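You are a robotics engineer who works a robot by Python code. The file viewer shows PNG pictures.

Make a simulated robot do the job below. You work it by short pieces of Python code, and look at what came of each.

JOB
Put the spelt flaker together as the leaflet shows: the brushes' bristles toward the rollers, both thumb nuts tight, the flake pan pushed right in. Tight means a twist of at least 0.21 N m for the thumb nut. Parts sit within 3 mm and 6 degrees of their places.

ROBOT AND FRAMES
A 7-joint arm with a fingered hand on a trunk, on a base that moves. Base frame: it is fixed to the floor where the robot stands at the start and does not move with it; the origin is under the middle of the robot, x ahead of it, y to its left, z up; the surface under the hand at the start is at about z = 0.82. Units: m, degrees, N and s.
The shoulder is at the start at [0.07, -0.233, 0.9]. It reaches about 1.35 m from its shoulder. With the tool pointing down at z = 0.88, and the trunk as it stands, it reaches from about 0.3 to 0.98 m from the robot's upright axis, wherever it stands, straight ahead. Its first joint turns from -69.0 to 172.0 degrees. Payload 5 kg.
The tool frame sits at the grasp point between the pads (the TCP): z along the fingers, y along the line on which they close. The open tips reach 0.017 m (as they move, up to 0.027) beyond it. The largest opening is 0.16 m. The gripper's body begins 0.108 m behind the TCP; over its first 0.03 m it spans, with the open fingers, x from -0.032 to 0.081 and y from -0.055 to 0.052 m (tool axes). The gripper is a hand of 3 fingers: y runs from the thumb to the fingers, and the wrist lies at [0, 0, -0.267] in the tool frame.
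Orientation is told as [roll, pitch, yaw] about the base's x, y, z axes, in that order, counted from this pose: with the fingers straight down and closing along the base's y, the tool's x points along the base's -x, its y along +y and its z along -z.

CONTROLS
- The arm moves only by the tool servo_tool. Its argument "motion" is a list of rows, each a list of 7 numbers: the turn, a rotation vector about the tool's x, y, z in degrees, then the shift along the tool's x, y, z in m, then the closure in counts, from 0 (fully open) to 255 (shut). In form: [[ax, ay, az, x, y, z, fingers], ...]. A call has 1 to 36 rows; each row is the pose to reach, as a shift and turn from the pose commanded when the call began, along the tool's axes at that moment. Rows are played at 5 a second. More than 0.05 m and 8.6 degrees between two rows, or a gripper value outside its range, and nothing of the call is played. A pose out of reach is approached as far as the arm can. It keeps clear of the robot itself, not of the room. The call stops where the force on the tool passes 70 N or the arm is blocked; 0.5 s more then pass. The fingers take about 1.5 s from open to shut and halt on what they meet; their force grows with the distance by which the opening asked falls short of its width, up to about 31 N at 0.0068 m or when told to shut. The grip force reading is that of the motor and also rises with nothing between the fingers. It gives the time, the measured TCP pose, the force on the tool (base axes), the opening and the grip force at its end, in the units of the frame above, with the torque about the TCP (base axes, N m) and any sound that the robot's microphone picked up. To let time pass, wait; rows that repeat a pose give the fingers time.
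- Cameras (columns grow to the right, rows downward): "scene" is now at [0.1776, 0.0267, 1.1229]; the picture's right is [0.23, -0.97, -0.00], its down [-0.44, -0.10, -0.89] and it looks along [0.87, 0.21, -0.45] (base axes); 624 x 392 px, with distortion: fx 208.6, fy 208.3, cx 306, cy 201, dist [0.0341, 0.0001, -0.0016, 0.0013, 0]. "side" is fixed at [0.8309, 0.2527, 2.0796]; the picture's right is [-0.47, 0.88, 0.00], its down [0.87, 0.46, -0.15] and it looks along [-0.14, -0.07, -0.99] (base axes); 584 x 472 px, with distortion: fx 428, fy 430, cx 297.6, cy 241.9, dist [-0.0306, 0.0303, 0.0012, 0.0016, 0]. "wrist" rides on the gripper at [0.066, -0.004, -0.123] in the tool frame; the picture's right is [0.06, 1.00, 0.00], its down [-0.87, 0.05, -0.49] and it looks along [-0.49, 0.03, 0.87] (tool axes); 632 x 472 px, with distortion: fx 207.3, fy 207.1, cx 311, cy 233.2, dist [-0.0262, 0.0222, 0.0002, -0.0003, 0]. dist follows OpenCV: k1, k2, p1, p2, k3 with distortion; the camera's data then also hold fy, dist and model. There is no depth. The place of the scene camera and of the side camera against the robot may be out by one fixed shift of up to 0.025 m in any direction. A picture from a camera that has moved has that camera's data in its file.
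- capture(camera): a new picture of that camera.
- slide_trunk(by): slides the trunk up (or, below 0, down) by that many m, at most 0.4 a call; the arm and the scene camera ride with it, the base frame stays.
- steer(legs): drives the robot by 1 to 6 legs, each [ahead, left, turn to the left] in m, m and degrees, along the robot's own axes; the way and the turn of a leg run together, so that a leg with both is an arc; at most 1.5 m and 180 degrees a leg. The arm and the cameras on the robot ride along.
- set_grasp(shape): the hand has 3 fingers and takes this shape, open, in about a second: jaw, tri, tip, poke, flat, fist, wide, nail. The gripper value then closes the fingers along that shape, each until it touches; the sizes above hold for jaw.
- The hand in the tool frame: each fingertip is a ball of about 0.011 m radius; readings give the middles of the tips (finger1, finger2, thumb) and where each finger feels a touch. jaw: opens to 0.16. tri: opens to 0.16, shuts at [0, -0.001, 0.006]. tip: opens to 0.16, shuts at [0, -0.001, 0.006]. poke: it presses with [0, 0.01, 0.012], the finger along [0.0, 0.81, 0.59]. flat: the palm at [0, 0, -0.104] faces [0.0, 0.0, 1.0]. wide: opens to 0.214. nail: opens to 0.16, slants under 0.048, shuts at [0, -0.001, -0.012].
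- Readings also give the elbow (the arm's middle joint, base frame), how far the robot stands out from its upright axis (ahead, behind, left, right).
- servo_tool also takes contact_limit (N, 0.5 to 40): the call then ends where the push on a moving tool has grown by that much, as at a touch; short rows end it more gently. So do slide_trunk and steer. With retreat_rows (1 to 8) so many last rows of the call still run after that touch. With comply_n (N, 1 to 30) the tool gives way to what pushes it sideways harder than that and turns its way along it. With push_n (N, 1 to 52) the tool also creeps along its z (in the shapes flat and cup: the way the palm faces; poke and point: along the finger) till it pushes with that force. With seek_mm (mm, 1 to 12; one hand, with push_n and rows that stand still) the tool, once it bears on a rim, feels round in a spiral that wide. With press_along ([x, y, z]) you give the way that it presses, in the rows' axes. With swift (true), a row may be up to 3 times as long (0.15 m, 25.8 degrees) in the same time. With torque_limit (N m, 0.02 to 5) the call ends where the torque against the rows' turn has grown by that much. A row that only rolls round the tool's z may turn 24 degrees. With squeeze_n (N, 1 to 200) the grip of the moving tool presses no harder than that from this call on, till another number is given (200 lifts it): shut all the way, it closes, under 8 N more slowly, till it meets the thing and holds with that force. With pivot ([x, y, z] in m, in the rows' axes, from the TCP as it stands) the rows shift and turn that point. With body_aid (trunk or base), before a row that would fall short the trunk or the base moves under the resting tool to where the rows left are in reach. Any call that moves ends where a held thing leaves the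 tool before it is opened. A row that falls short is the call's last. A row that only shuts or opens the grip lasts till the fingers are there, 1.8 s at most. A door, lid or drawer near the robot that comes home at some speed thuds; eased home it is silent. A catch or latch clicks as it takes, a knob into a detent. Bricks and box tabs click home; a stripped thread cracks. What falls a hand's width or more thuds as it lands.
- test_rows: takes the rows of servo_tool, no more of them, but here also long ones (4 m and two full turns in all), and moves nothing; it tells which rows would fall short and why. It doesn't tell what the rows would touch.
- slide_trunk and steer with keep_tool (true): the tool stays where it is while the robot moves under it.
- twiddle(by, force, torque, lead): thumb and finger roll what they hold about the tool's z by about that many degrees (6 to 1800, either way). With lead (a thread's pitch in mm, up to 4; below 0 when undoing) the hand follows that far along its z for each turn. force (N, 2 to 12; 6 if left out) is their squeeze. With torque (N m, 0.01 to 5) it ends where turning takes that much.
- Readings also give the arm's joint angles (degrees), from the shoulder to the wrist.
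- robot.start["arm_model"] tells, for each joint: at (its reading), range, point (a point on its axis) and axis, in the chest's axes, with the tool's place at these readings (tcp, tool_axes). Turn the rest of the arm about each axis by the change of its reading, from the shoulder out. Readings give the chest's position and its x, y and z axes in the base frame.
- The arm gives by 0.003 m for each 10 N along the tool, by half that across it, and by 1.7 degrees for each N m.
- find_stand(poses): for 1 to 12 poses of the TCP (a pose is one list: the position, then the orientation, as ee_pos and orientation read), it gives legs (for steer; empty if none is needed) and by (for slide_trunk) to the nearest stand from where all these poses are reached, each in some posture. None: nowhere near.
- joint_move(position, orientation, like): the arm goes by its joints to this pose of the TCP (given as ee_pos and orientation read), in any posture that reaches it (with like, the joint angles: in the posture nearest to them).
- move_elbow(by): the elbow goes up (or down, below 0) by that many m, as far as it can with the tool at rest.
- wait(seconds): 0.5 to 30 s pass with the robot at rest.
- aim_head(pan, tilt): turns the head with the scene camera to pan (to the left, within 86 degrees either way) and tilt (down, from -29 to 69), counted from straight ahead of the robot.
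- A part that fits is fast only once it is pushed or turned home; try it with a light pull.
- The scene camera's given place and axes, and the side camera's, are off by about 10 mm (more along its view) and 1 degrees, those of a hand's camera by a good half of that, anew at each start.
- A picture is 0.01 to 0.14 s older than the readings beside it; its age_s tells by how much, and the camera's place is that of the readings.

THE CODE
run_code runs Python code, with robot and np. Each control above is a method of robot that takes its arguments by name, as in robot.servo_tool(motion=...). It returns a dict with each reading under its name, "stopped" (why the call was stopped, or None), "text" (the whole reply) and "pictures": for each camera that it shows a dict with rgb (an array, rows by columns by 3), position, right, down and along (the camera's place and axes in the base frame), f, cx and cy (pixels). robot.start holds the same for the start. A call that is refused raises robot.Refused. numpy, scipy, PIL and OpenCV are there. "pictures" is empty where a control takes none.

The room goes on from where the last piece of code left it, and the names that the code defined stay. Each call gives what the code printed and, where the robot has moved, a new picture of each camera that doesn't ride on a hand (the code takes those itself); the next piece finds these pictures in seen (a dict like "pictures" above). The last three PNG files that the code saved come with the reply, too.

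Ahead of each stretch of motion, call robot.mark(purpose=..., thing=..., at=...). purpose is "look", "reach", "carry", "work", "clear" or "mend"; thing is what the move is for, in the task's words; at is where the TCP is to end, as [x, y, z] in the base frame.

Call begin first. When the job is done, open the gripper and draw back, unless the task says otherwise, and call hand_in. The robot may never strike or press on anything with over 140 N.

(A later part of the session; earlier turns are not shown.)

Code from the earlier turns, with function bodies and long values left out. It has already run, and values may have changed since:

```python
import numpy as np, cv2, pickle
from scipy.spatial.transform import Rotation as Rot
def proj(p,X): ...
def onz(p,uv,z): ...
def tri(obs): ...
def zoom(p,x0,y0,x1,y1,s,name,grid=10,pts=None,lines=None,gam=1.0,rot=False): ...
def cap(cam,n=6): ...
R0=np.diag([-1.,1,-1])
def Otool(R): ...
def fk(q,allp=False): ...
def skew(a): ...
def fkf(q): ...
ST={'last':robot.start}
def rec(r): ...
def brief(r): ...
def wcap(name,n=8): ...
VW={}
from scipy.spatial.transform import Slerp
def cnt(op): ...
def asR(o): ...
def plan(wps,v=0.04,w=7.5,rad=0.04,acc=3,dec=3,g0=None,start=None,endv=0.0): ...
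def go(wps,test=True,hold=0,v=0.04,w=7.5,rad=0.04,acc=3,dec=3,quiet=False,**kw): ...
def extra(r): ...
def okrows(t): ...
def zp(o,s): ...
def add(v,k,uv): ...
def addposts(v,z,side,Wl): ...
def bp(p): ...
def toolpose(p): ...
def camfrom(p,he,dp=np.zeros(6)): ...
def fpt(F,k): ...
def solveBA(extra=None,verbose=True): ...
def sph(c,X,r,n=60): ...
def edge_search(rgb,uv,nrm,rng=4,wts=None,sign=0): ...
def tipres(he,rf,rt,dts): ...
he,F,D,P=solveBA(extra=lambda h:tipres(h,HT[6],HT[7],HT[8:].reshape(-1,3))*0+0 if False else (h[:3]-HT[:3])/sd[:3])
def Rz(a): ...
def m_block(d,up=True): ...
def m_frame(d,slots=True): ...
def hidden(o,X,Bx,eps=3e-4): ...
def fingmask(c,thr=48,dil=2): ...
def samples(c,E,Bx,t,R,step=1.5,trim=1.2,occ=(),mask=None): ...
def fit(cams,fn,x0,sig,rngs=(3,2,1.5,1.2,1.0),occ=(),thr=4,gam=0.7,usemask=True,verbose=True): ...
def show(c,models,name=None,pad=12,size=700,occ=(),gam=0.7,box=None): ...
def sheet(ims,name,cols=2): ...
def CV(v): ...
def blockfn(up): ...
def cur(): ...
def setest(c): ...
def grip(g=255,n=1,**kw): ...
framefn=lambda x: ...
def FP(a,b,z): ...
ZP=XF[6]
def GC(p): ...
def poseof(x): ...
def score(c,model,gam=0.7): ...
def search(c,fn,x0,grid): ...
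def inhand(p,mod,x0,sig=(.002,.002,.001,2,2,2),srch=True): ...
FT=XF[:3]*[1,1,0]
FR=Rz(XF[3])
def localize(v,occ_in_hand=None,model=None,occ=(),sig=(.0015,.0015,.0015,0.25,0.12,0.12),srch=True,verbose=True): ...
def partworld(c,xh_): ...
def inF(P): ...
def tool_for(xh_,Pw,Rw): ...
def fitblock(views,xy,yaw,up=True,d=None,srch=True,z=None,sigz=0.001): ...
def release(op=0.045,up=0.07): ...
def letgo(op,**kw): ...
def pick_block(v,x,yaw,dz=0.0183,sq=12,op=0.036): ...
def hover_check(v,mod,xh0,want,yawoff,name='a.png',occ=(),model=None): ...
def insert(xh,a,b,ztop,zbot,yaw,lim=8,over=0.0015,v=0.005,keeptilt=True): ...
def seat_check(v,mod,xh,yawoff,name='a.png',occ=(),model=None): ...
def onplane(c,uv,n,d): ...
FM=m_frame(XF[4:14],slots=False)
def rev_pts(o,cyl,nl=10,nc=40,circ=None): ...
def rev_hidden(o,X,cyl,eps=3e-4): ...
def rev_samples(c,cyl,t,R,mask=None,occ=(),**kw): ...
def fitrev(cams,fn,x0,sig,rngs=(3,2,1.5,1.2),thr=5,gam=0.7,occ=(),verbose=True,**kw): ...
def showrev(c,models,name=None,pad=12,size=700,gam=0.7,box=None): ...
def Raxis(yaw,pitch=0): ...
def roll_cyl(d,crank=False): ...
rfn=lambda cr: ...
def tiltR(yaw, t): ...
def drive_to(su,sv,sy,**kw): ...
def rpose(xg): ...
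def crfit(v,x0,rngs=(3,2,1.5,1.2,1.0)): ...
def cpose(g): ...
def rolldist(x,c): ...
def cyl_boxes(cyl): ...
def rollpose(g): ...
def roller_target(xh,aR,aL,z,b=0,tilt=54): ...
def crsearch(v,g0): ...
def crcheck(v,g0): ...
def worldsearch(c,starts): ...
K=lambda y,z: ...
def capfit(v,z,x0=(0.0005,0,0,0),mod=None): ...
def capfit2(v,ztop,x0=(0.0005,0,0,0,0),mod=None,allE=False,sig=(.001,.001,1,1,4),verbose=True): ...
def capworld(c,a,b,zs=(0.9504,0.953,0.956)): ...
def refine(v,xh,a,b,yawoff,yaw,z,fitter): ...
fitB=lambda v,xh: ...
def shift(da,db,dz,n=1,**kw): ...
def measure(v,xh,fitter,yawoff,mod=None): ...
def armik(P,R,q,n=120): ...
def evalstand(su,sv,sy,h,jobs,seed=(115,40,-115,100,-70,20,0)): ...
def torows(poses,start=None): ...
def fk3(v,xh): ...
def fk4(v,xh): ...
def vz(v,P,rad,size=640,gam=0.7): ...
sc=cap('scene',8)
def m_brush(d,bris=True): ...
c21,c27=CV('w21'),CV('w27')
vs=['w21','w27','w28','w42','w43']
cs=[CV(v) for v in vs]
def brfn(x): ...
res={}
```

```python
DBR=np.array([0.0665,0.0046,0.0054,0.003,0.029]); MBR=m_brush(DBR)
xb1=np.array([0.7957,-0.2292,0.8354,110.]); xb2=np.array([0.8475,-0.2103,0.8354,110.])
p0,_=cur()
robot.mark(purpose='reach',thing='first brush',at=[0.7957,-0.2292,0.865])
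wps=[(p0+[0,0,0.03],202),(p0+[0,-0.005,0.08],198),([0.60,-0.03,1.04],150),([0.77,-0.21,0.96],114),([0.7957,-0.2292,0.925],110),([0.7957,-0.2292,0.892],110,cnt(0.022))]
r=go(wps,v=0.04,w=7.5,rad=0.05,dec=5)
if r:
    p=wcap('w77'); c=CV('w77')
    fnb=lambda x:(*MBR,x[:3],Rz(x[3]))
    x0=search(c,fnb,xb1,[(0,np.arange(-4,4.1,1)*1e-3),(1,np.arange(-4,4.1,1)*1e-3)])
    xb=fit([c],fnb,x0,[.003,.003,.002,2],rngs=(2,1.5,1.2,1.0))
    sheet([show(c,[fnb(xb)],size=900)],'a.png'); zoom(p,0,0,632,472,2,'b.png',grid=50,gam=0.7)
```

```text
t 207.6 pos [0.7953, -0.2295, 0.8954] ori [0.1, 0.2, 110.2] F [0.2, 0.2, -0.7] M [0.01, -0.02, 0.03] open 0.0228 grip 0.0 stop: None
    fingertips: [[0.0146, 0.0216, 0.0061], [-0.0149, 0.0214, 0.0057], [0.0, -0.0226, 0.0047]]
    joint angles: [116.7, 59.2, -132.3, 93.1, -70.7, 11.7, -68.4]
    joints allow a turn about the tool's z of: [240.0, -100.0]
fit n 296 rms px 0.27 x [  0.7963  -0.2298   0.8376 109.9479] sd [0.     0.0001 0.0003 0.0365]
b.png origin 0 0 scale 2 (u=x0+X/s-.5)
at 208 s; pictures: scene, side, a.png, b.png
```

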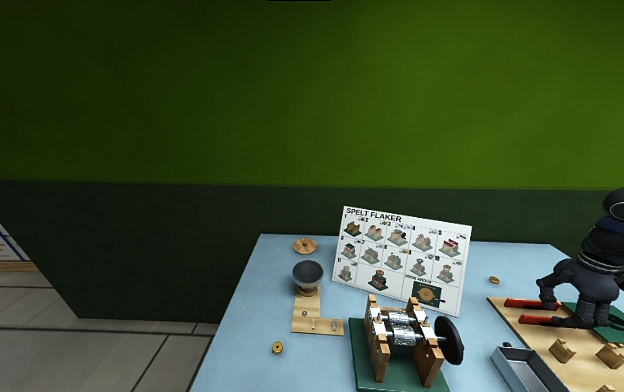

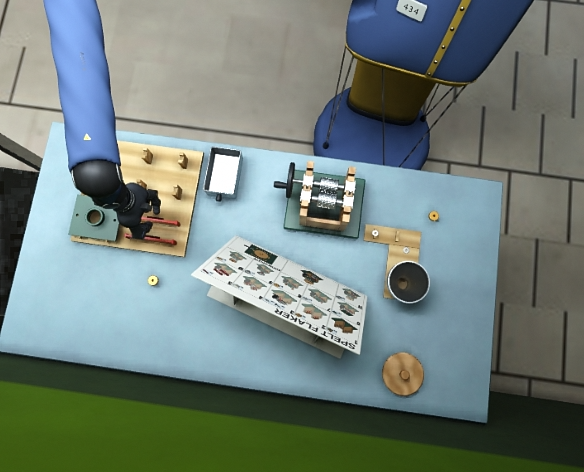

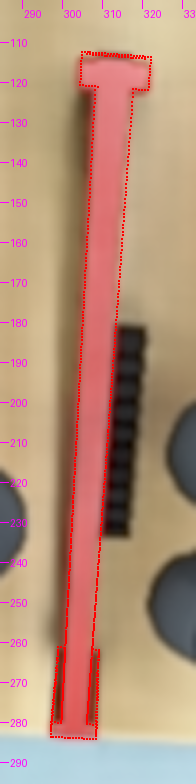

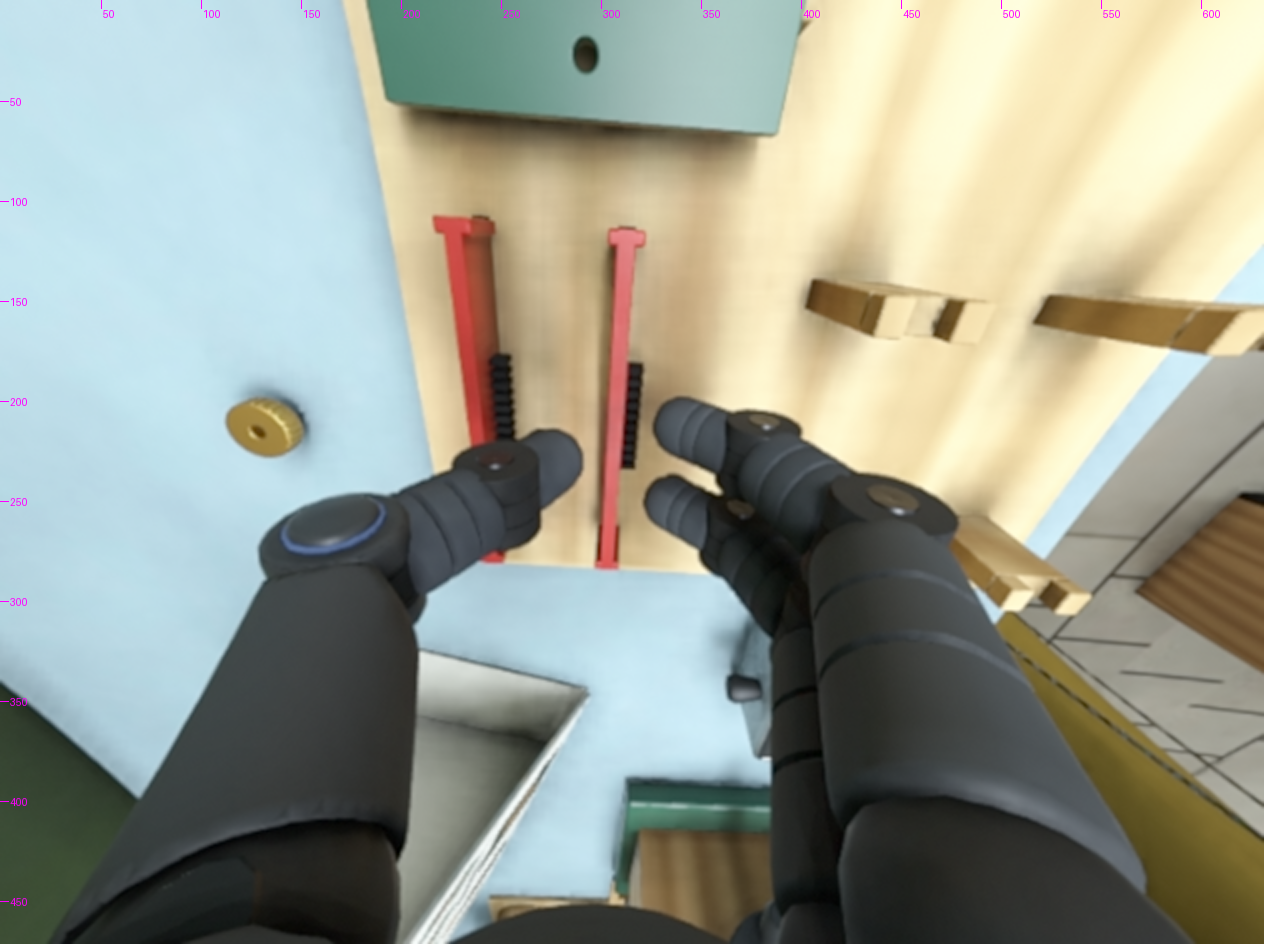

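```python
def boxE(lo,hi):
    lo=np.array(lo,float);hi=np.array(hi,float);E=[]
    for k in range(3):
        o=[j for j in range(3) if j!=k]
        for s in (0,1):
            for t in (0,1):
                a=lo.copy(); a[o[0]]=(lo,hi)[s][o[0]]; a[o[1]]=(lo,hi)[t][o[1]]; b=a.copy(); b[k]=hi[k]; E.append([a,b])
    return np.array(E)
cs=[CV(v) for v in ['w21','w27','w28','w34','w42','w43']]
for xb_ in (xb1,xb2):
    fn=lambda x:(boxE([-x[0],0.003,x[2]],[x[0],x[1],x[3]]),np.array([([-x[0],0.003,x[2]],[x[0],x[1],x[3]]),([-.066,-.003,0],[.066,.003,.029])]),xb_[:3],Rz(110))
    x=fit(cs,fn,[0.023,0.010,0.005,0.013],[.002,.002,.003,.003],rngs=(3,2,1.5,1.2))
sheet([show(c,[fn(x)],size=500) for c in cs],'a.png',3)
```

```text
fit n 454 rms px 0.52 x [0.0231 0.0096 0.0055 0.0144] sd [0.0001 0.0001 0.0003 0.0001]
fit n 412 rms px 0.56 x [0.0232 0.0102 0.0066 0.0147] sd [0.0001 0.0001 0.0001 0.0001]
at 208 s; pictures: a.png
```

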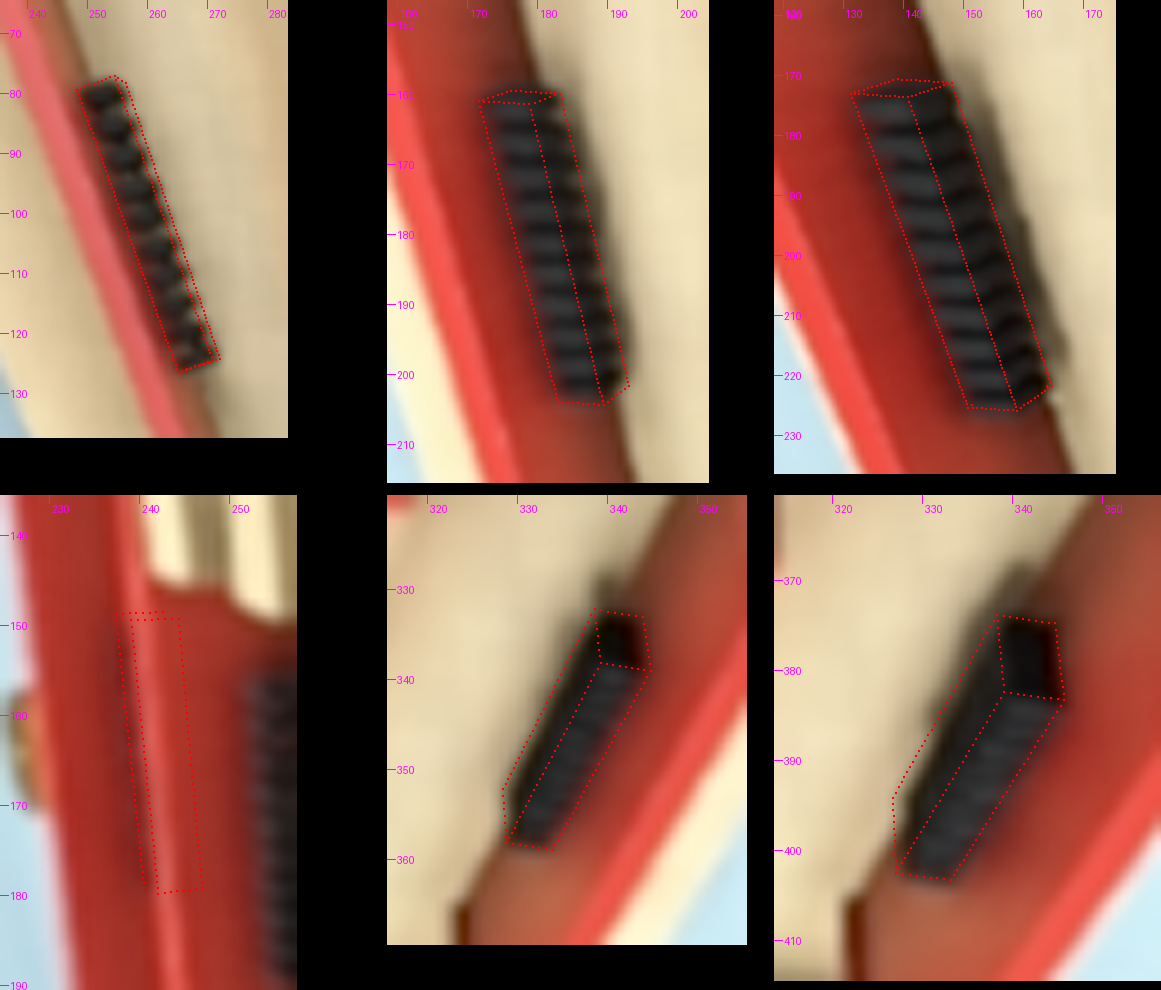

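```python
MBR=(MBR[0],np.r_[MBR[1][:3],[[[-0.0232,0.003,0.0065],[0.0232,0.010,0.0146]]]])
setest(CV('w77'))
r=go([([xb[0],xb[1],xb[2]+0.029+0.001],xb[3],cnt(0.02))],v=0.015,acc=2,dec=2)
p=wcap('w78')
def brhand(v,x0,sig=(.002,.001,.002,1,2,1),srch=True,verbose=True):
    g=GC(VW[v]); fn=lambda x:(*MBR,*poseof(x))
    if srch: x0=search(g,fn,x0,[(0,np.arange(-3,3.1,1)*1e-3),(1,np.arange(-2,2.1,0.5)*1e-3),(2,np.arange(-2,2.1,1)*1e-3)])
    x=fit([g],fn,x0,sig,rngs=(2,1.5,1.2,1.0),verbose=verbose); return x,show(g,[fn(x)],size=1000,pad=25)
xq,im=brhand('w78',np.array([0,0,-0.030,0,0,0.]),sig=(.002,.001,.002,1,.2,.2)); im.save('a.png')
```

```text
t 208.7 pos [0.7973, -0.2304, 0.8679] ori [0.2, 0.1, 109.8] F [0.1, 1.0, -0.7] M [-0.01, 0.0, 0.03] open 0.0185 grip 0.0 stop: None
    fingertips: [[0.0144, 0.0149, 0.0039], [-0.0148, 0.015, 0.0042], [-0.0003, -0.0151, 0.002]]
    joint angles: [111.7, 59.9, -128.0, 91.9, -70.9, 9.6, -68.8]
    joints allow a turn about the tool's z of: [240.0, -100.0]
fit n 454 rms px 0.26 x [ 0.0014  0.0011 -0.0314  0.1641 -0.5374 -0.0262] sd [0.0001 0.     0.0003 0.0263 0.0935 0.1546]
at 209 s; pictures: scene, side, a.png
```

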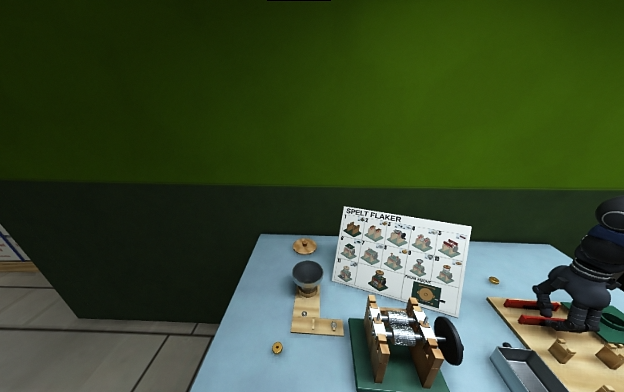

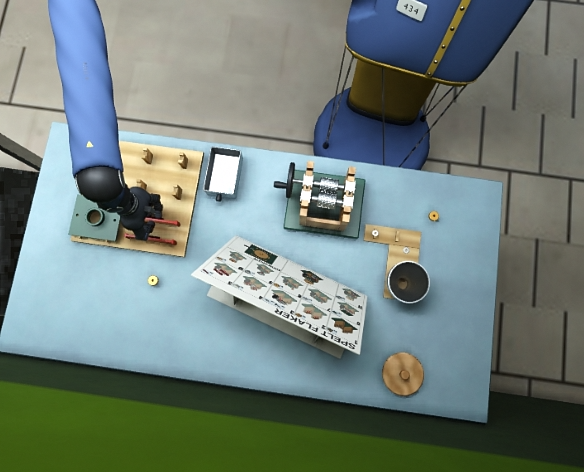

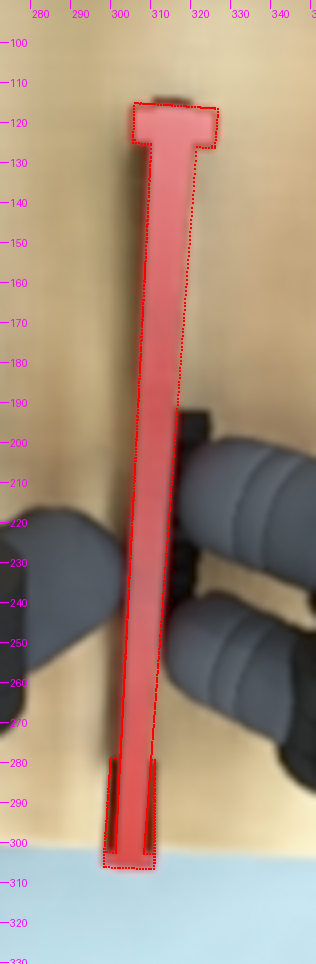

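```python
r=robot.capture(camera='wrist'); print(r['text']); print(ST['last']['text'])
p=wcap('w78b'); sheet([zoom(VW['w77'],200,170,440,300,5,None,gam=0.6),zoom(p,200,170,440,300,5,None,gam=0.6)],'a.png',1)
```

```text
taken
time_s: 208.7
ee_pos: [0.7973, -0.2304, 0.8679]
orientation: [0.2, 0.1, 109.8]
ft_force: [0.1, 1.0, -0.7]
moment: [-0.01, 0.0, 0.03]
opening: 0.0185
grip_force: 0.0
shape: tri
fingertips: [[0.0144, 0.0149, 0.0039], [-0.0148, 0.015, 0.0042], [-0.0003, -0.0151, 0.002]]
joint angles: [111.7, 59.9, -128.0, 91.9, -70.9, 9.6, -68.8]
elbow: [0.4374, -0.4306, 1.363]
joints allow a turn about the tool's z of: [240.0, -100.0]
trunk travel left (down, up): [-0.663, 0.277]
robot x, y, heading: [-0.0535, 0.1956, 11.3]
stands out: [0.829, 0.28, 0.28, 0.806]
chest position: [-0.0458, 0.188, 1.2729]
chest axes: [[0.9818, 0.1901, -0.0041], [-0.1901, 0.9817, 0.0057], [0.0051, -0.0049, 1.0]]
head pan, tilt: [13.3, 26.7]
None origin 200 170 scale 5 (u=x0+X/s-.5)
None origin 200 170 scale 5 (u=x0+X/s-.5)
at 209 s; pictures: a.png
```

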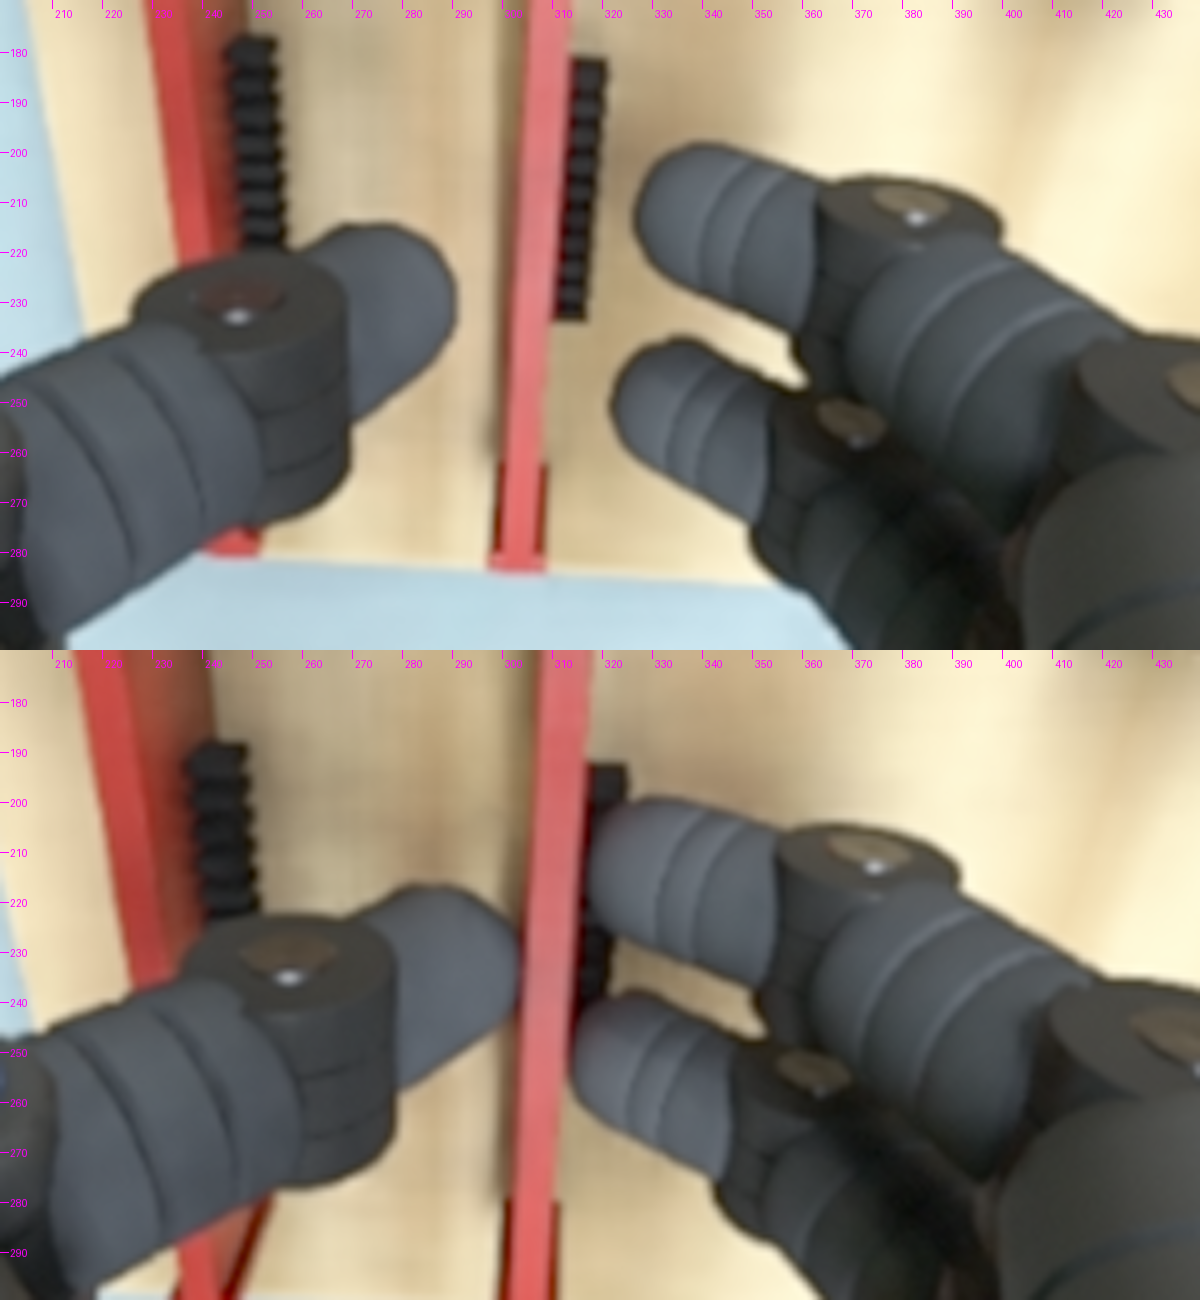

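```python
g0=float(ST['g'])
r=rec(robot.servo_tool(motion=[[0,0,0,0,0.0003,0.0015,g0]]+[[0,0,0,0,0.0003,0.0015,255]]*3,squeeze_n=14)); ST['g']=255; brief(r); extra(r)
p=wcap('w79')
xq,im=brhand('w79',np.array([0.0014,0,-0.030,0,0,0.]),sig=(.002,.001,.002,1,2,.5)); im.save('a.png')
```

```text
t 210.5 pos [0.7959, -0.2315, 0.8662] ori [0.5, 0.1, 109.8] F [-5.4, -2.4, 3.2] M [-0.08, 0.25, 0.02] open 0.0051 grip 14.1 stop: None
    mean force: [-3.73, -1.33, 4.13]
    fingertips: [[0.0144, 0.0141, 0.0062], [-0.0149, 0.0123, 0.0052], [-0.0003, -0.0123, 0.0037]]
    touch: [[0.0148, 0.009, 0.015], [-0.0153, 0.0094, 0.015], [0.0002, -0.0015, 0.0036]]
    joint angles: [111.5, 59.8, -128.1, 91.6, -71.0, 9.8, -69.0]
    joints allow a turn about the tool's z of: [240.0, -100.0]
fit n 338 rms px 0.44 x [ 0.0006 -0.0002 -0.0297 -0.0539 -2.5816  0.312 ] sd [0.0001 0.0001 0.0003 0.0313 0.1395 0.2377]
at 211 s; pictures: scene, side, a.png
```

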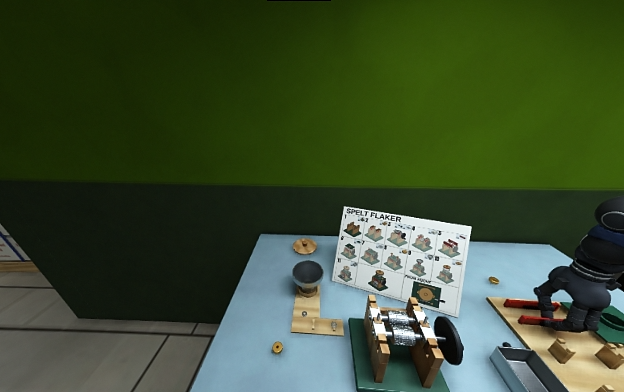

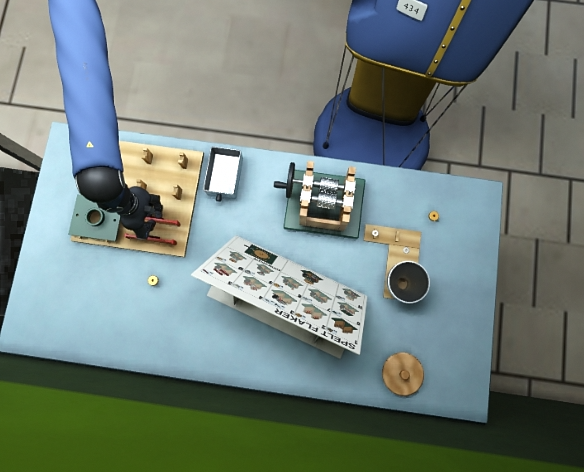

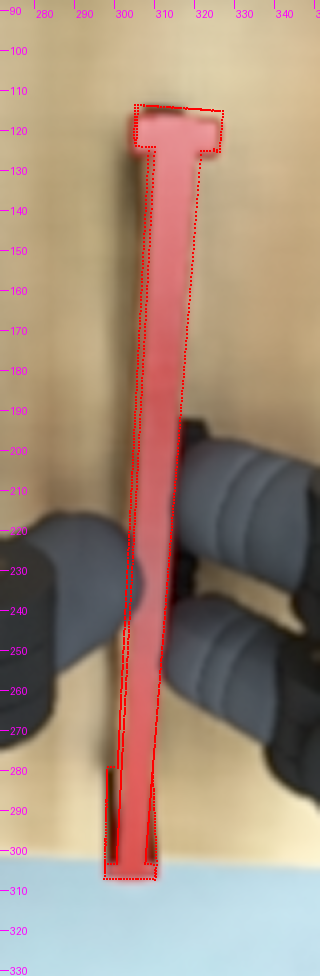

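```python
robot.mark(purpose='carry',thing='first brush',at=[float(q) for q in FP(0.0522,0,0.982)])
p0,_=cur()
r=go([(p0+[0,0,0.045],None)],v=0.02,acc=3,dec=2)
p=wcap('w80')
xq,im=brhand('w80',xq,sig=(.002,.001,.002,1,3,.7))
sheet([im,zoom(p,270,100,350,320,5,None,gam=0.7)],'a.png')
```

```text
t 211.8 pos [0.7961, -0.2304, 0.9111] ori [0.1, 0.1, 109.8] F [-0.3, -0.6, -0.8] M [-0.01, 0.01, 0.03] open 0.0038 grip 14.3 stop: None
    fingertips: [[0.0154, 0.0121, 0.0059], [-0.0146, 0.0121, 0.0062], [-0.0003, -0.0123, 0.0037]]
    touch: [[0.0163, 0.0046, 0.0081], [-0.015, 0.0053, 0.0076], [0.0005, -0.0023, 0.0051]]
    joint angles: [114.6, 60.5, -126.6, 92.5, -74.8, 10.7, -69.2]
    joints allow a turn about the tool's z of: [240.0, -100.0]
fit n 374 rms px 0.47 x [ 0.0014  0.0011 -0.0312 -1.0012 -0.0401 -0.4617] sd [0.0001 0.0001 0.0003 0.0311 0.1233 0.2591]
None origin 270 100 scale 5 (u=x0+X/s-.5)
at 212 s; pictures: scene, side, a.png
```

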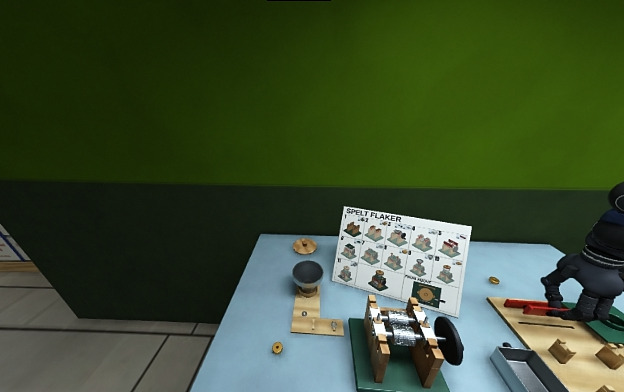

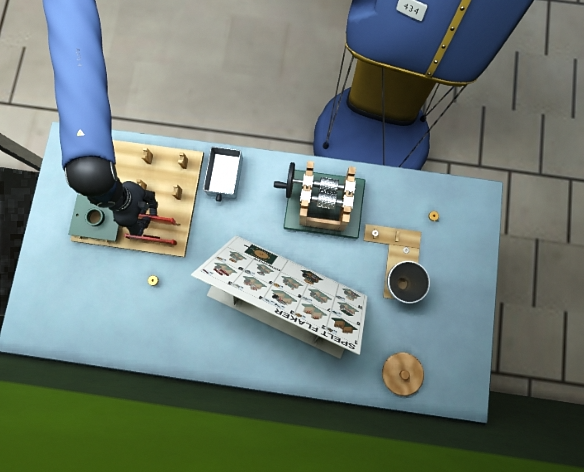

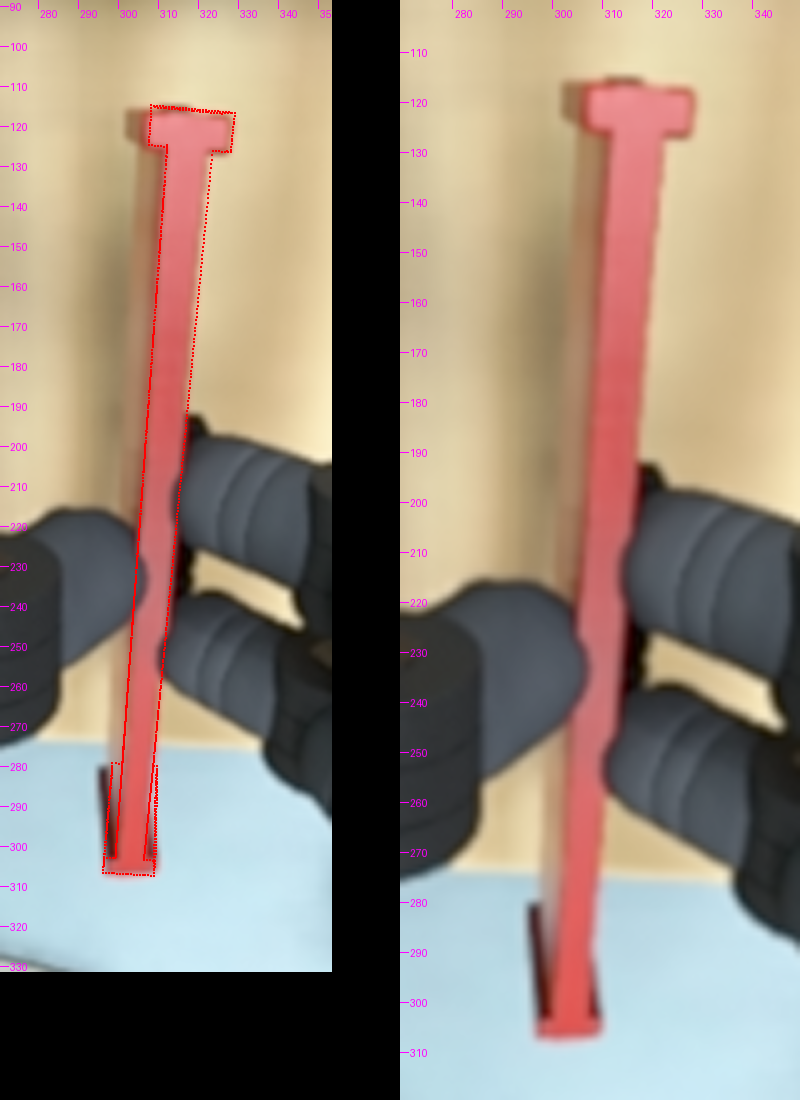

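```python
HB=0.029
def top2xh(x):
    R=poseof([0,0,0,x[3],x[4],x[5]])[1]; return np.r_[np.array(x[:3])-R@np.array([0,0,HB]),x[3:6]]
def xh2top(xh):
    t,R=poseof(xh); return np.r_[t+R@np.array([0,0,HB]),xh[3:6]]
def brhand(v,xh0,sig=(.002,.001,.002,1,3,1),tilts=(0,),verbose=True,occ=()):
    g=GC(VW[v]); fn=lambda x:(*MBR,*poseof(top2xh(x))); out=[]
    for dt in tilts:
        x0=xh2top(xh0); x0[4]+=dt
        x=fit([g],fn,x0,sig,rngs=(1.5,1.2,1.0),verbose=False,occ=occ); out.append((score(g,fn(x)),x))
        if verbose: print('  ',np.round(out[-1][0],1),x)
    out.sort(key=lambda q:-q[0]); x=out[0][1]; return top2xh(x),show(g,[fn(x)],size=1100,pad=18,occ=occ)
xq,im=brhand('w80',top2xh([0.0014,0.0009,-0.0022,-0.5,0,0]),tilts=(-4,-6,-8,-10,-12)); im.save('a.png'); print(xq)
```

```text
33.8 [ 0.0012  0.0011 -0.0023 -0.8871 -1.9794 -0.6426]
   34.0 [ 0.0014  0.0012 -0.0026 -0.741  -8.8292 -0.5971]
   34.0 [ 0.0014  0.0012 -0.0027 -0.7409 -8.8438 -0.6109]
   34.0 [ 0.0014  0.0012 -0.0027 -0.7409 -8.8478 -0.6121]
   34.0 [ 0.0014  0.0012 -0.0028 -0.7486 -8.8728 -0.6879]
[ 0.0016 -0.0032 -0.0314 -0.7486 -8.8728 -0.6879]
at 212 s; pictures: a.png
```

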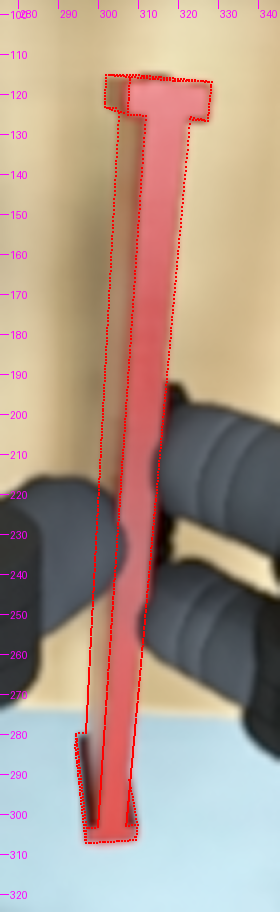

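```python
xq=top2xh([0.0014,0.0012,-0.0026,-0.745,-8.85,-0.6])
AB=0.0522
tp,tR=tool_for(xq,FP(AB,0,ZP+0.006),Rz(110)); print(tp,Otool(tR))
p0,Rc=cur()
mid=Slerp([0,1],Rot.from_matrix([Rc,tR]))
wps=[([0.75,-0.17,0.99],mid(0.25).as_matrix()),([0.62,0.05,1.065],mid(0.8).as_matrix()),(tp+[0,0,0.05],tR),(tp,tR)]
r=go(wps,v=0.035,w=5,rad=0.04,dec=5)
def brmeas(v,xh,tilts=(0,)):
    p=wcap(v); xh,im=brhand(v,xh,tilts=tilts,sig=(.001,.001,.001,1,2,.5)); c,oc=localize(v,(MBR,xh),verbose=False); setest(c); t,R=partworld(c,xh)
    Rr=FR.T@R@Rz(-90); 
    if Rr[0,0]<0: Rr=Rr@Rz(180)
    e=[inF(t+R@np.array([s*0.056,0,0])) for s in (-1,1)]
    print('D',D[v]); print('bottom in frame',inF(t),'rot',np.degrees(Rot.from_matrix(Rr).as_rotvec()),'ends',e[0],e[1])
    sheet([im,show(c,[(*FM,FT,FR)],size=1100,occ=oc)],'a.png'); return xh,c,inF(t),np.degrees(Rot.from_matrix(Rr).as_rotvec())
if r: xq,c,pos,rot=brmeas('w81',xq,tilts=(-2,0,2))
```

```text
[0.5684 0.2001 1.0057] [  8.8573   0.4829 110.7824]
t 216.2 pos [0.5683, 0.2007, 1.006] ori [8.9, 0.5, 110.7] F [-0.3, -0.9, -0.6] M [-0.01, 0.02, -0.02] open 0.0028 grip 14.2 stop: None
    fingertips: [[0.0154, 0.0121, 0.0059], [-0.0151, 0.0114, 0.0075], [-0.0003, -0.0123, 0.0037]]
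    touch: [[0.0172, 0.006, 0.0105], [-0.0141, 0.0042, 0.0079], [-0.0007, -0.0033, 0.0045]]
    joint angles: [121.1, 28.9, -119.0, 119.9, -68.3, 25.3, -12.8]
    joints allow a turn about the tool's z of: [180.0, -160.0]
   36.9 [ 0.0017  0.0007 -0.0025 -0.6668 -8.5148  0.5424]
   36.9 [ 0.0017  0.0007 -0.0025 -0.6685 -8.505   0.5468]
   36.9 [ 0.0017  0.0007 -0.0026 -0.68   -8.5369  0.4209]
D [ 0.0002 -0.0004  0.0005 -0.0028 -0.0164 -0.0009]
bottom in frame [ 0.0533 -0.0007  0.975 ] rot [-1.601  -0.4985 -0.0623] ends [ 0.0532 -0.0567  0.9766] [0.0533 0.0553 0.9734]
at 216 s; pictures: scene, side, a.png
```

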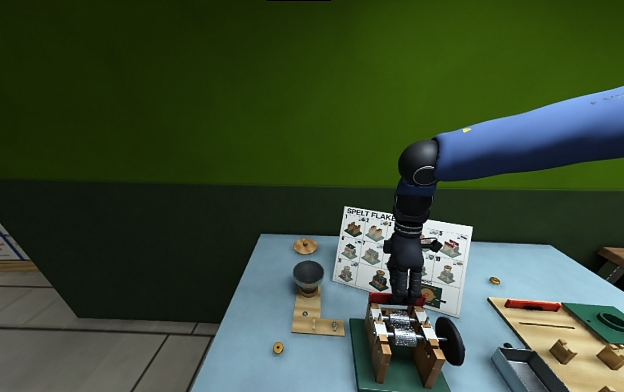

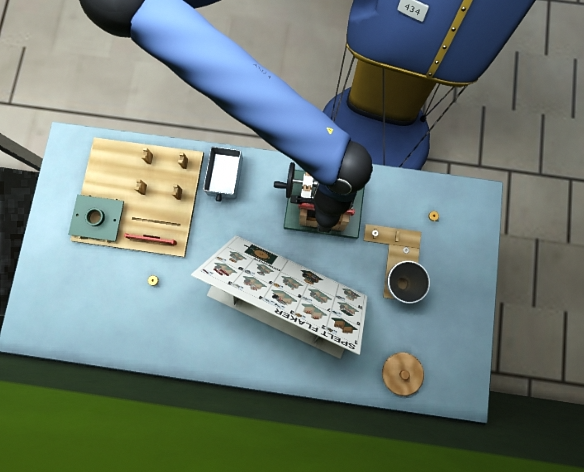

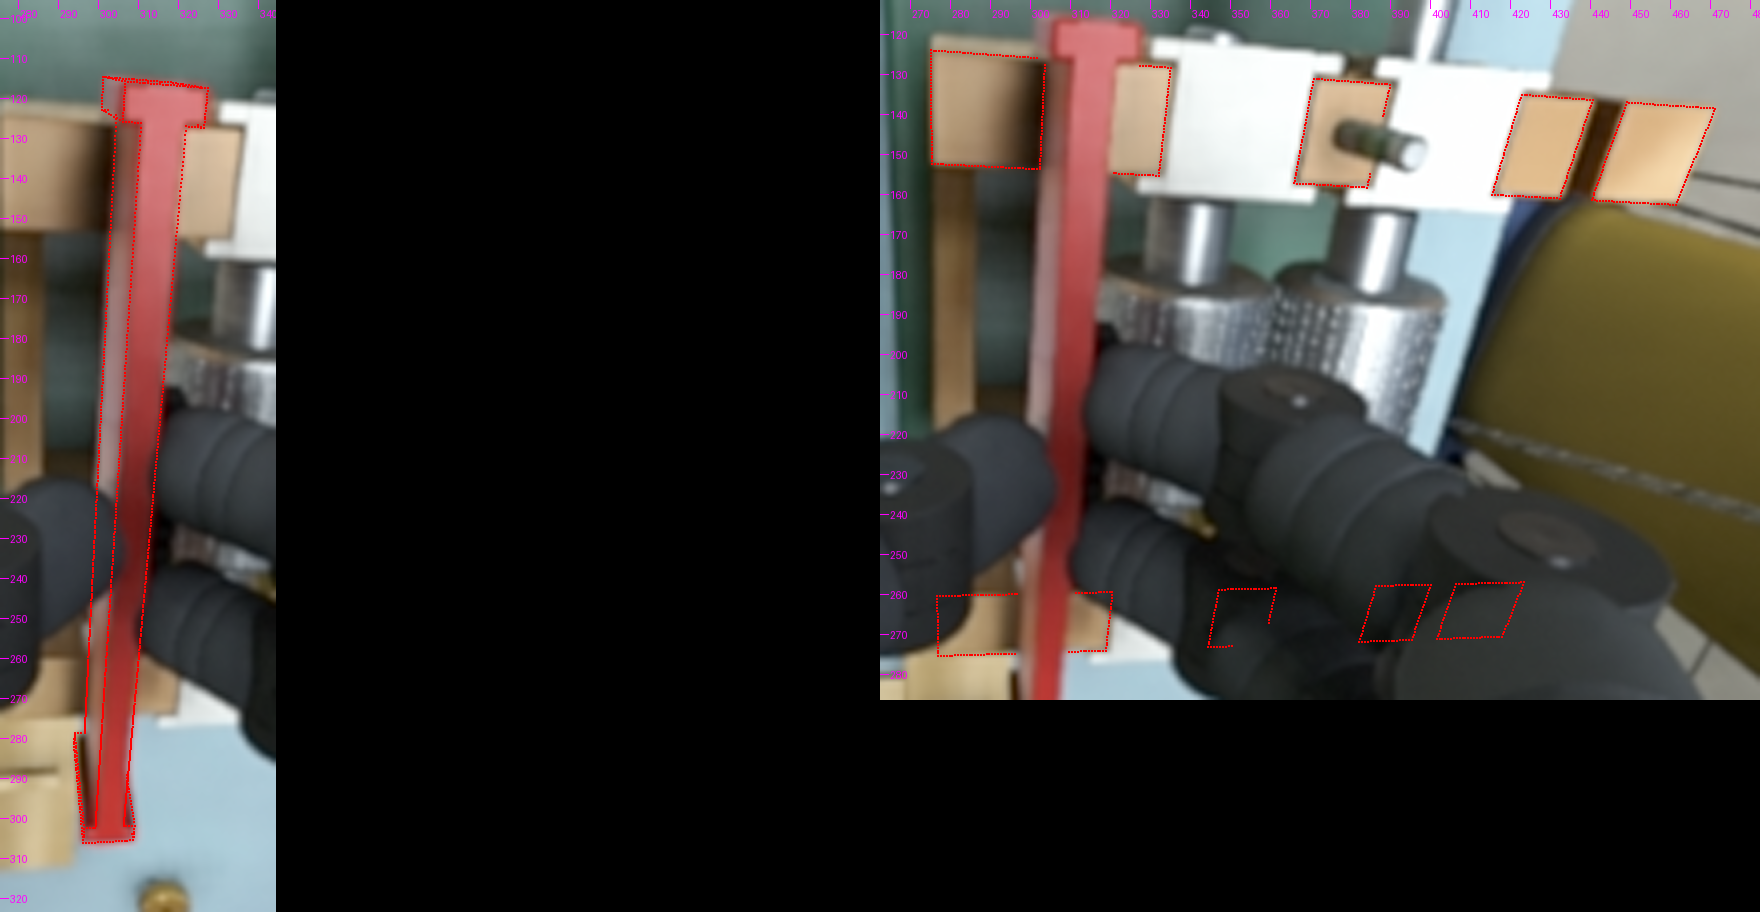

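```python
def localize2(v,occ_in_hand=None,model=None,occ=(),sig=(.002,.002,.0015,0.3,0.1,0.1),starts=None,verbose=True):
    mod=model or FM; c=camfrom(VW[v],he); piv=c['tp']
    def fn(x):
        dR=Rot.from_rotvec(np.radians([x[4],x[5],x[3]])).as_matrix()
        return (*mod,dR@(FT-piv)+piv+x[:3],dR@FR)
    oc=list(occ)
    if occ_in_hand is not None:
        m,xh_=occ_in_hand; t,R=poseof(xh_); G=c['tR']@R0.T; oc.append((m[1],c['tp']+G@t,G@R))
    out=[]
    for s in (starts or [(0,0,0),(0.002,0,0),(-0.002,0,0),(0,0.002,0),(0,-0.002,0),(0,0,0.002),(0,0,-0.002)]):
        x=fit([c],fn,np.r_[FR@np.array(s),0,0,0],sig,rngs=(2,1.5,1.2,1.0),occ=oc,verbose=False); out.append((score(c,fn(x)),x))
        if verbose: print('  ',np.round(out[-1][0],1),FR.T@x[:3],x[3:])
    out.sort(key=lambda q:-q[0]); x=out[0][1]
    dR=Rot.from_rotvec(np.radians([x[4],x[5],x[3]])); D[v]=np.r_[-dR.inv().apply(x[:3]),-dR.as_rotvec()]
    return CV(v),oc
c,oc=localize2('w81',(MBR,xq))
def brreport(c,xh):
    t,R=partworld(c,xh); Rr=FR.T@R@Rz(-90)
    if Rr[0,0]<0: Rr=Rr@Rz(180)
    e=[inF(t+R@np.array([s*0.056,0,0])) for s in (-1,1)]; rot=np.degrees(Rot.from_matrix(Rr).as_rotvec())
    print('bottom in frame',inF(t),'rot',rot,'ends',e[0],e[1]); return inF(t),rot
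brreport(c,xq)
sheet([show(c,[(*FM,FT,FR)],size=1000,occ=oc,box=(265,108,395,172)),zoom(c,265,108,395,172,7,None,gam=0.8),show(c,[(*FM,FT,FR)],size=600,occ=oc,box=(265,245,335,290))],'a.png',1)
```

```text
32.7 [ 0.0001  0.0005 -0.0005] [0.0414 0.0928 0.9205]
   18.2 [0.0035 0.0006 0.0003] [-0.0972 -0.0117  0.0255]
   31.6 [-0.0008  0.0007  0.0004] [-0.0265 -0.0419  0.0214]
   32.7 [ 0.0001  0.0005 -0.0005] [0.0477 0.0889 0.9237]
   21.1 [-0.0006 -0.0019 -0.0008] [ 0.7736 -0.0612  0.9546]
   32.7 [ 0.      0.0005 -0.0004] [0.019  0.0789 0.8367]
   32.7 [ 0.0001  0.0005 -0.0005] [0.0384 0.0951 0.9316]
bottom in frame [ 0.0532 -0.0007  0.975 ] rot [-1.5285 -0.5108 -0.061 ] ends [ 0.0531 -0.0567  0.9765] [0.0532 0.0553 0.9735]
None origin 265 108 scale 7 (u=x0+X/s-.5)
at 216 s; pictures: a.png
```

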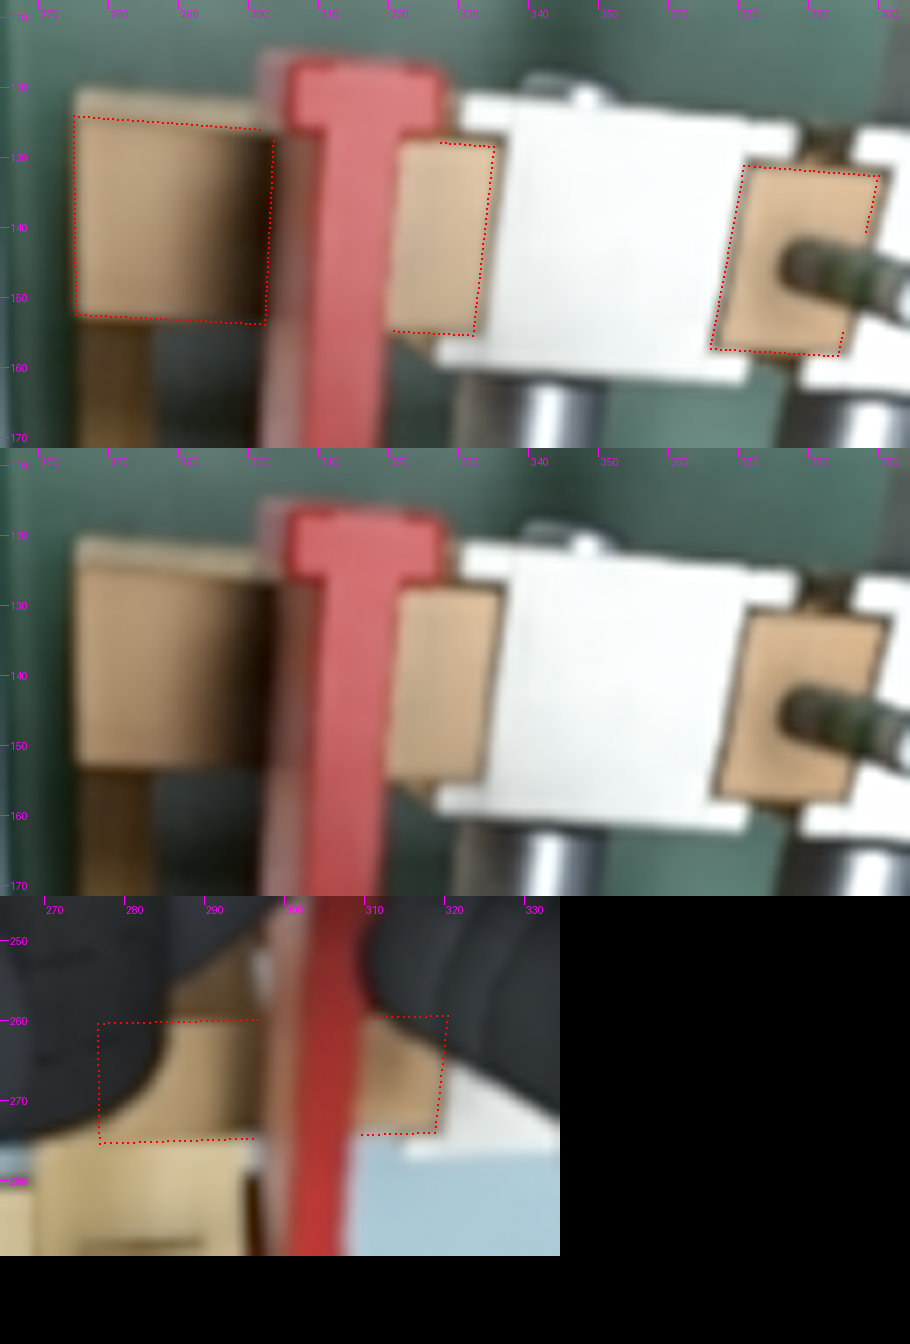

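```python
setest(c)
r=shift(-0.0009,0.0006,-0.0025,n=2)
def brmeas(v,xh,tilts=(0,)):
    p=wcap(v); xh,im=brhand(v,xh,tilts=tilts,sig=(.001,.001,.001,1,2,.5),verbose=False); print('top in hand',xh2top(xh)); c,oc=localize(v,(MBR,xh),verbose=False); setest(c)
    print('D',D[v]); pos,rot=brreport(c,xh)
    sheet([show(c,[(*FM,FT,FR),(*MBR,*partworld(c,xh))],size=700,occ=oc,box=(270,108,360,172)),show(c,[(*FM,FT,FR),(*MBR,*partworld(c,xh))],size=700,occ=oc,box=(265,245,345,315))],'a.png',2); return xh,c,pos,rot
xq,c,pos,rot=brmeas('w82',xq)
```

```text
t 216.8 pos [0.5673, 0.2005, 1.0036] ori [8.7, 0.5, 110.7] F [-0.5, 1.2, -0.7] M [-0.04, 0.02, -0.02] open 0.0026 grip 13.7 stop: None
   F in frame [-0.0595  1.2986 -0.7   ]
top in hand [ 0.0018  0.0006 -0.0023 -0.5311 -8.4872  0.9724]
D [ 0.001   0.0003  0.0002 -0.0025 -0.0148 -0.0014]
bottom in frame [0.0529 0.0004 0.9721] rot [-1.9525 -0.5288  0.11  ] ends [ 0.053  -0.0556  0.974 ] [0.0528 0.0564 0.9702]
at 217 s; pictures: scene, side, a.png
```

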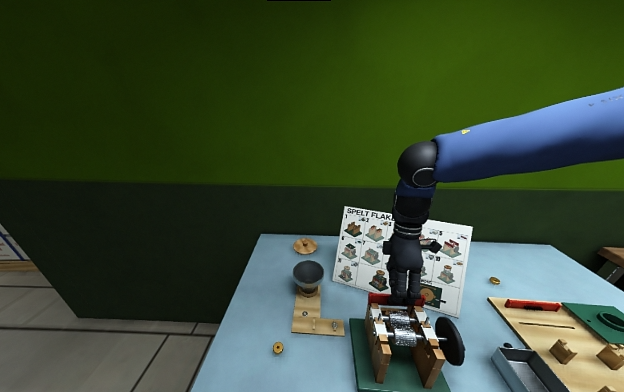

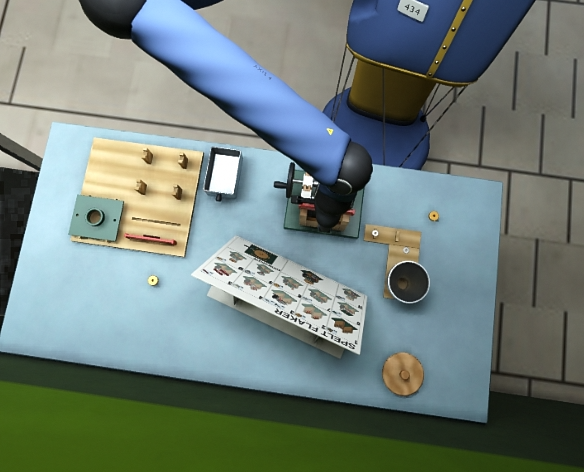

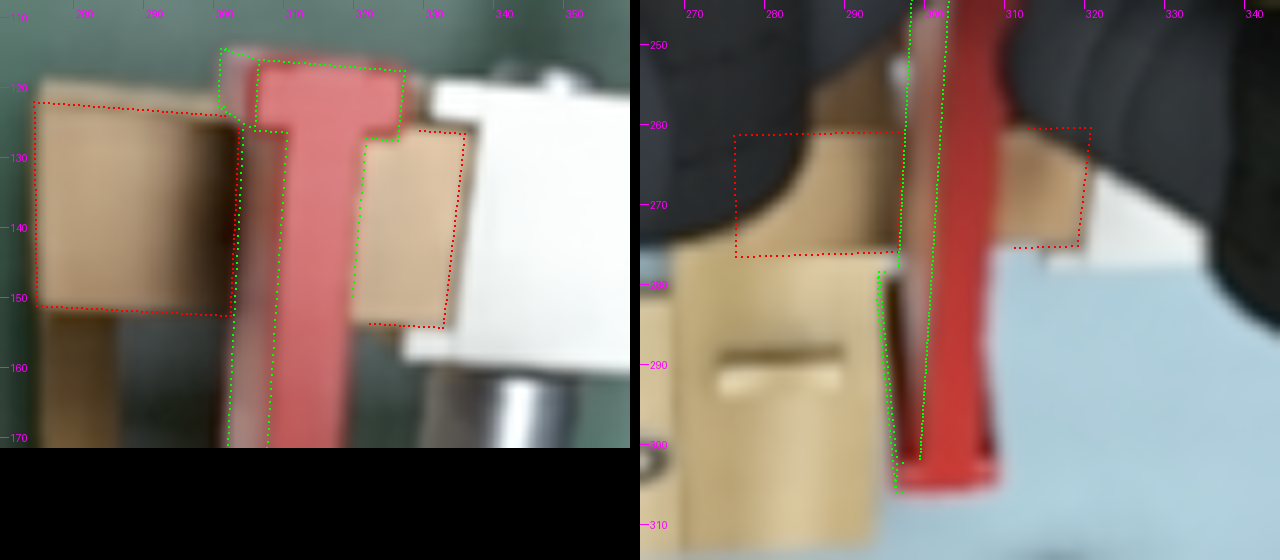

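```python
def path(steps,g=255,rot=None,**kw):
    _,Rc=cur(); rows=[]
    for k,s in enumerate(steps):
        rv=np.zeros(3) if rot is None else Rc.T@(FR@np.array(rot[k] if np.ndim(rot)==2 else rot,float))
        rows.append([float(q) for q in (*rv,*(Rc.T@(FR@np.array(s))),g)])
    r=rec(robot.servo_tool(motion=rows,**kw)); ST['g']=g; brief(r); print('   F in frame',FR.T@r['ft_force'],'M',FR.T@r['moment']); return r
r=path([(-0.0005,-0.0002,-0.0003),(-0.0008,-0.0003,-0.001),(-0.0008,-0.0003,-0.002),(-0.0008,-0.0003,-0.0035),(-0.0008,-0.0003,-0.005),(-0.0008,-0.0003,-0.007),(-0.0008,-0.0003,-0.010),(-0.0008,-0.0003,-0.013)],contact_limit=2.5)
xq,c,pos,rot=brmeas('w83',xq,tilts=(-2,0,2))
```

```text
t 218.8 pos [0.5674, 0.1998, 0.9898] ori [8.8, 0.5, 110.6] F [-1.5, -0.9, -0.9] M [-0.01, 0.02, -0.01] open 0.0025 grip 14.0 stop: None
   F in frame [-1.7173 -0.3328 -0.9   ] M [-0.0026  0.0222 -0.01  ]
top in hand [ 0.0017  0.0005 -0.0022 -0.6251 -9.4993  0.8994]
D [ 0.0005  0.0001 -0.0004 -0.0037 -0.0146  0.0001]
bottom in frame [ 0.0534 -0.0005  0.9581] rot [-1.9555 -1.4743  0.0251] ends [ 0.0534 -0.0564  0.96  ] [0.0534 0.0555 0.9562]
at 219 s; pictures: scene, side, a.png
```

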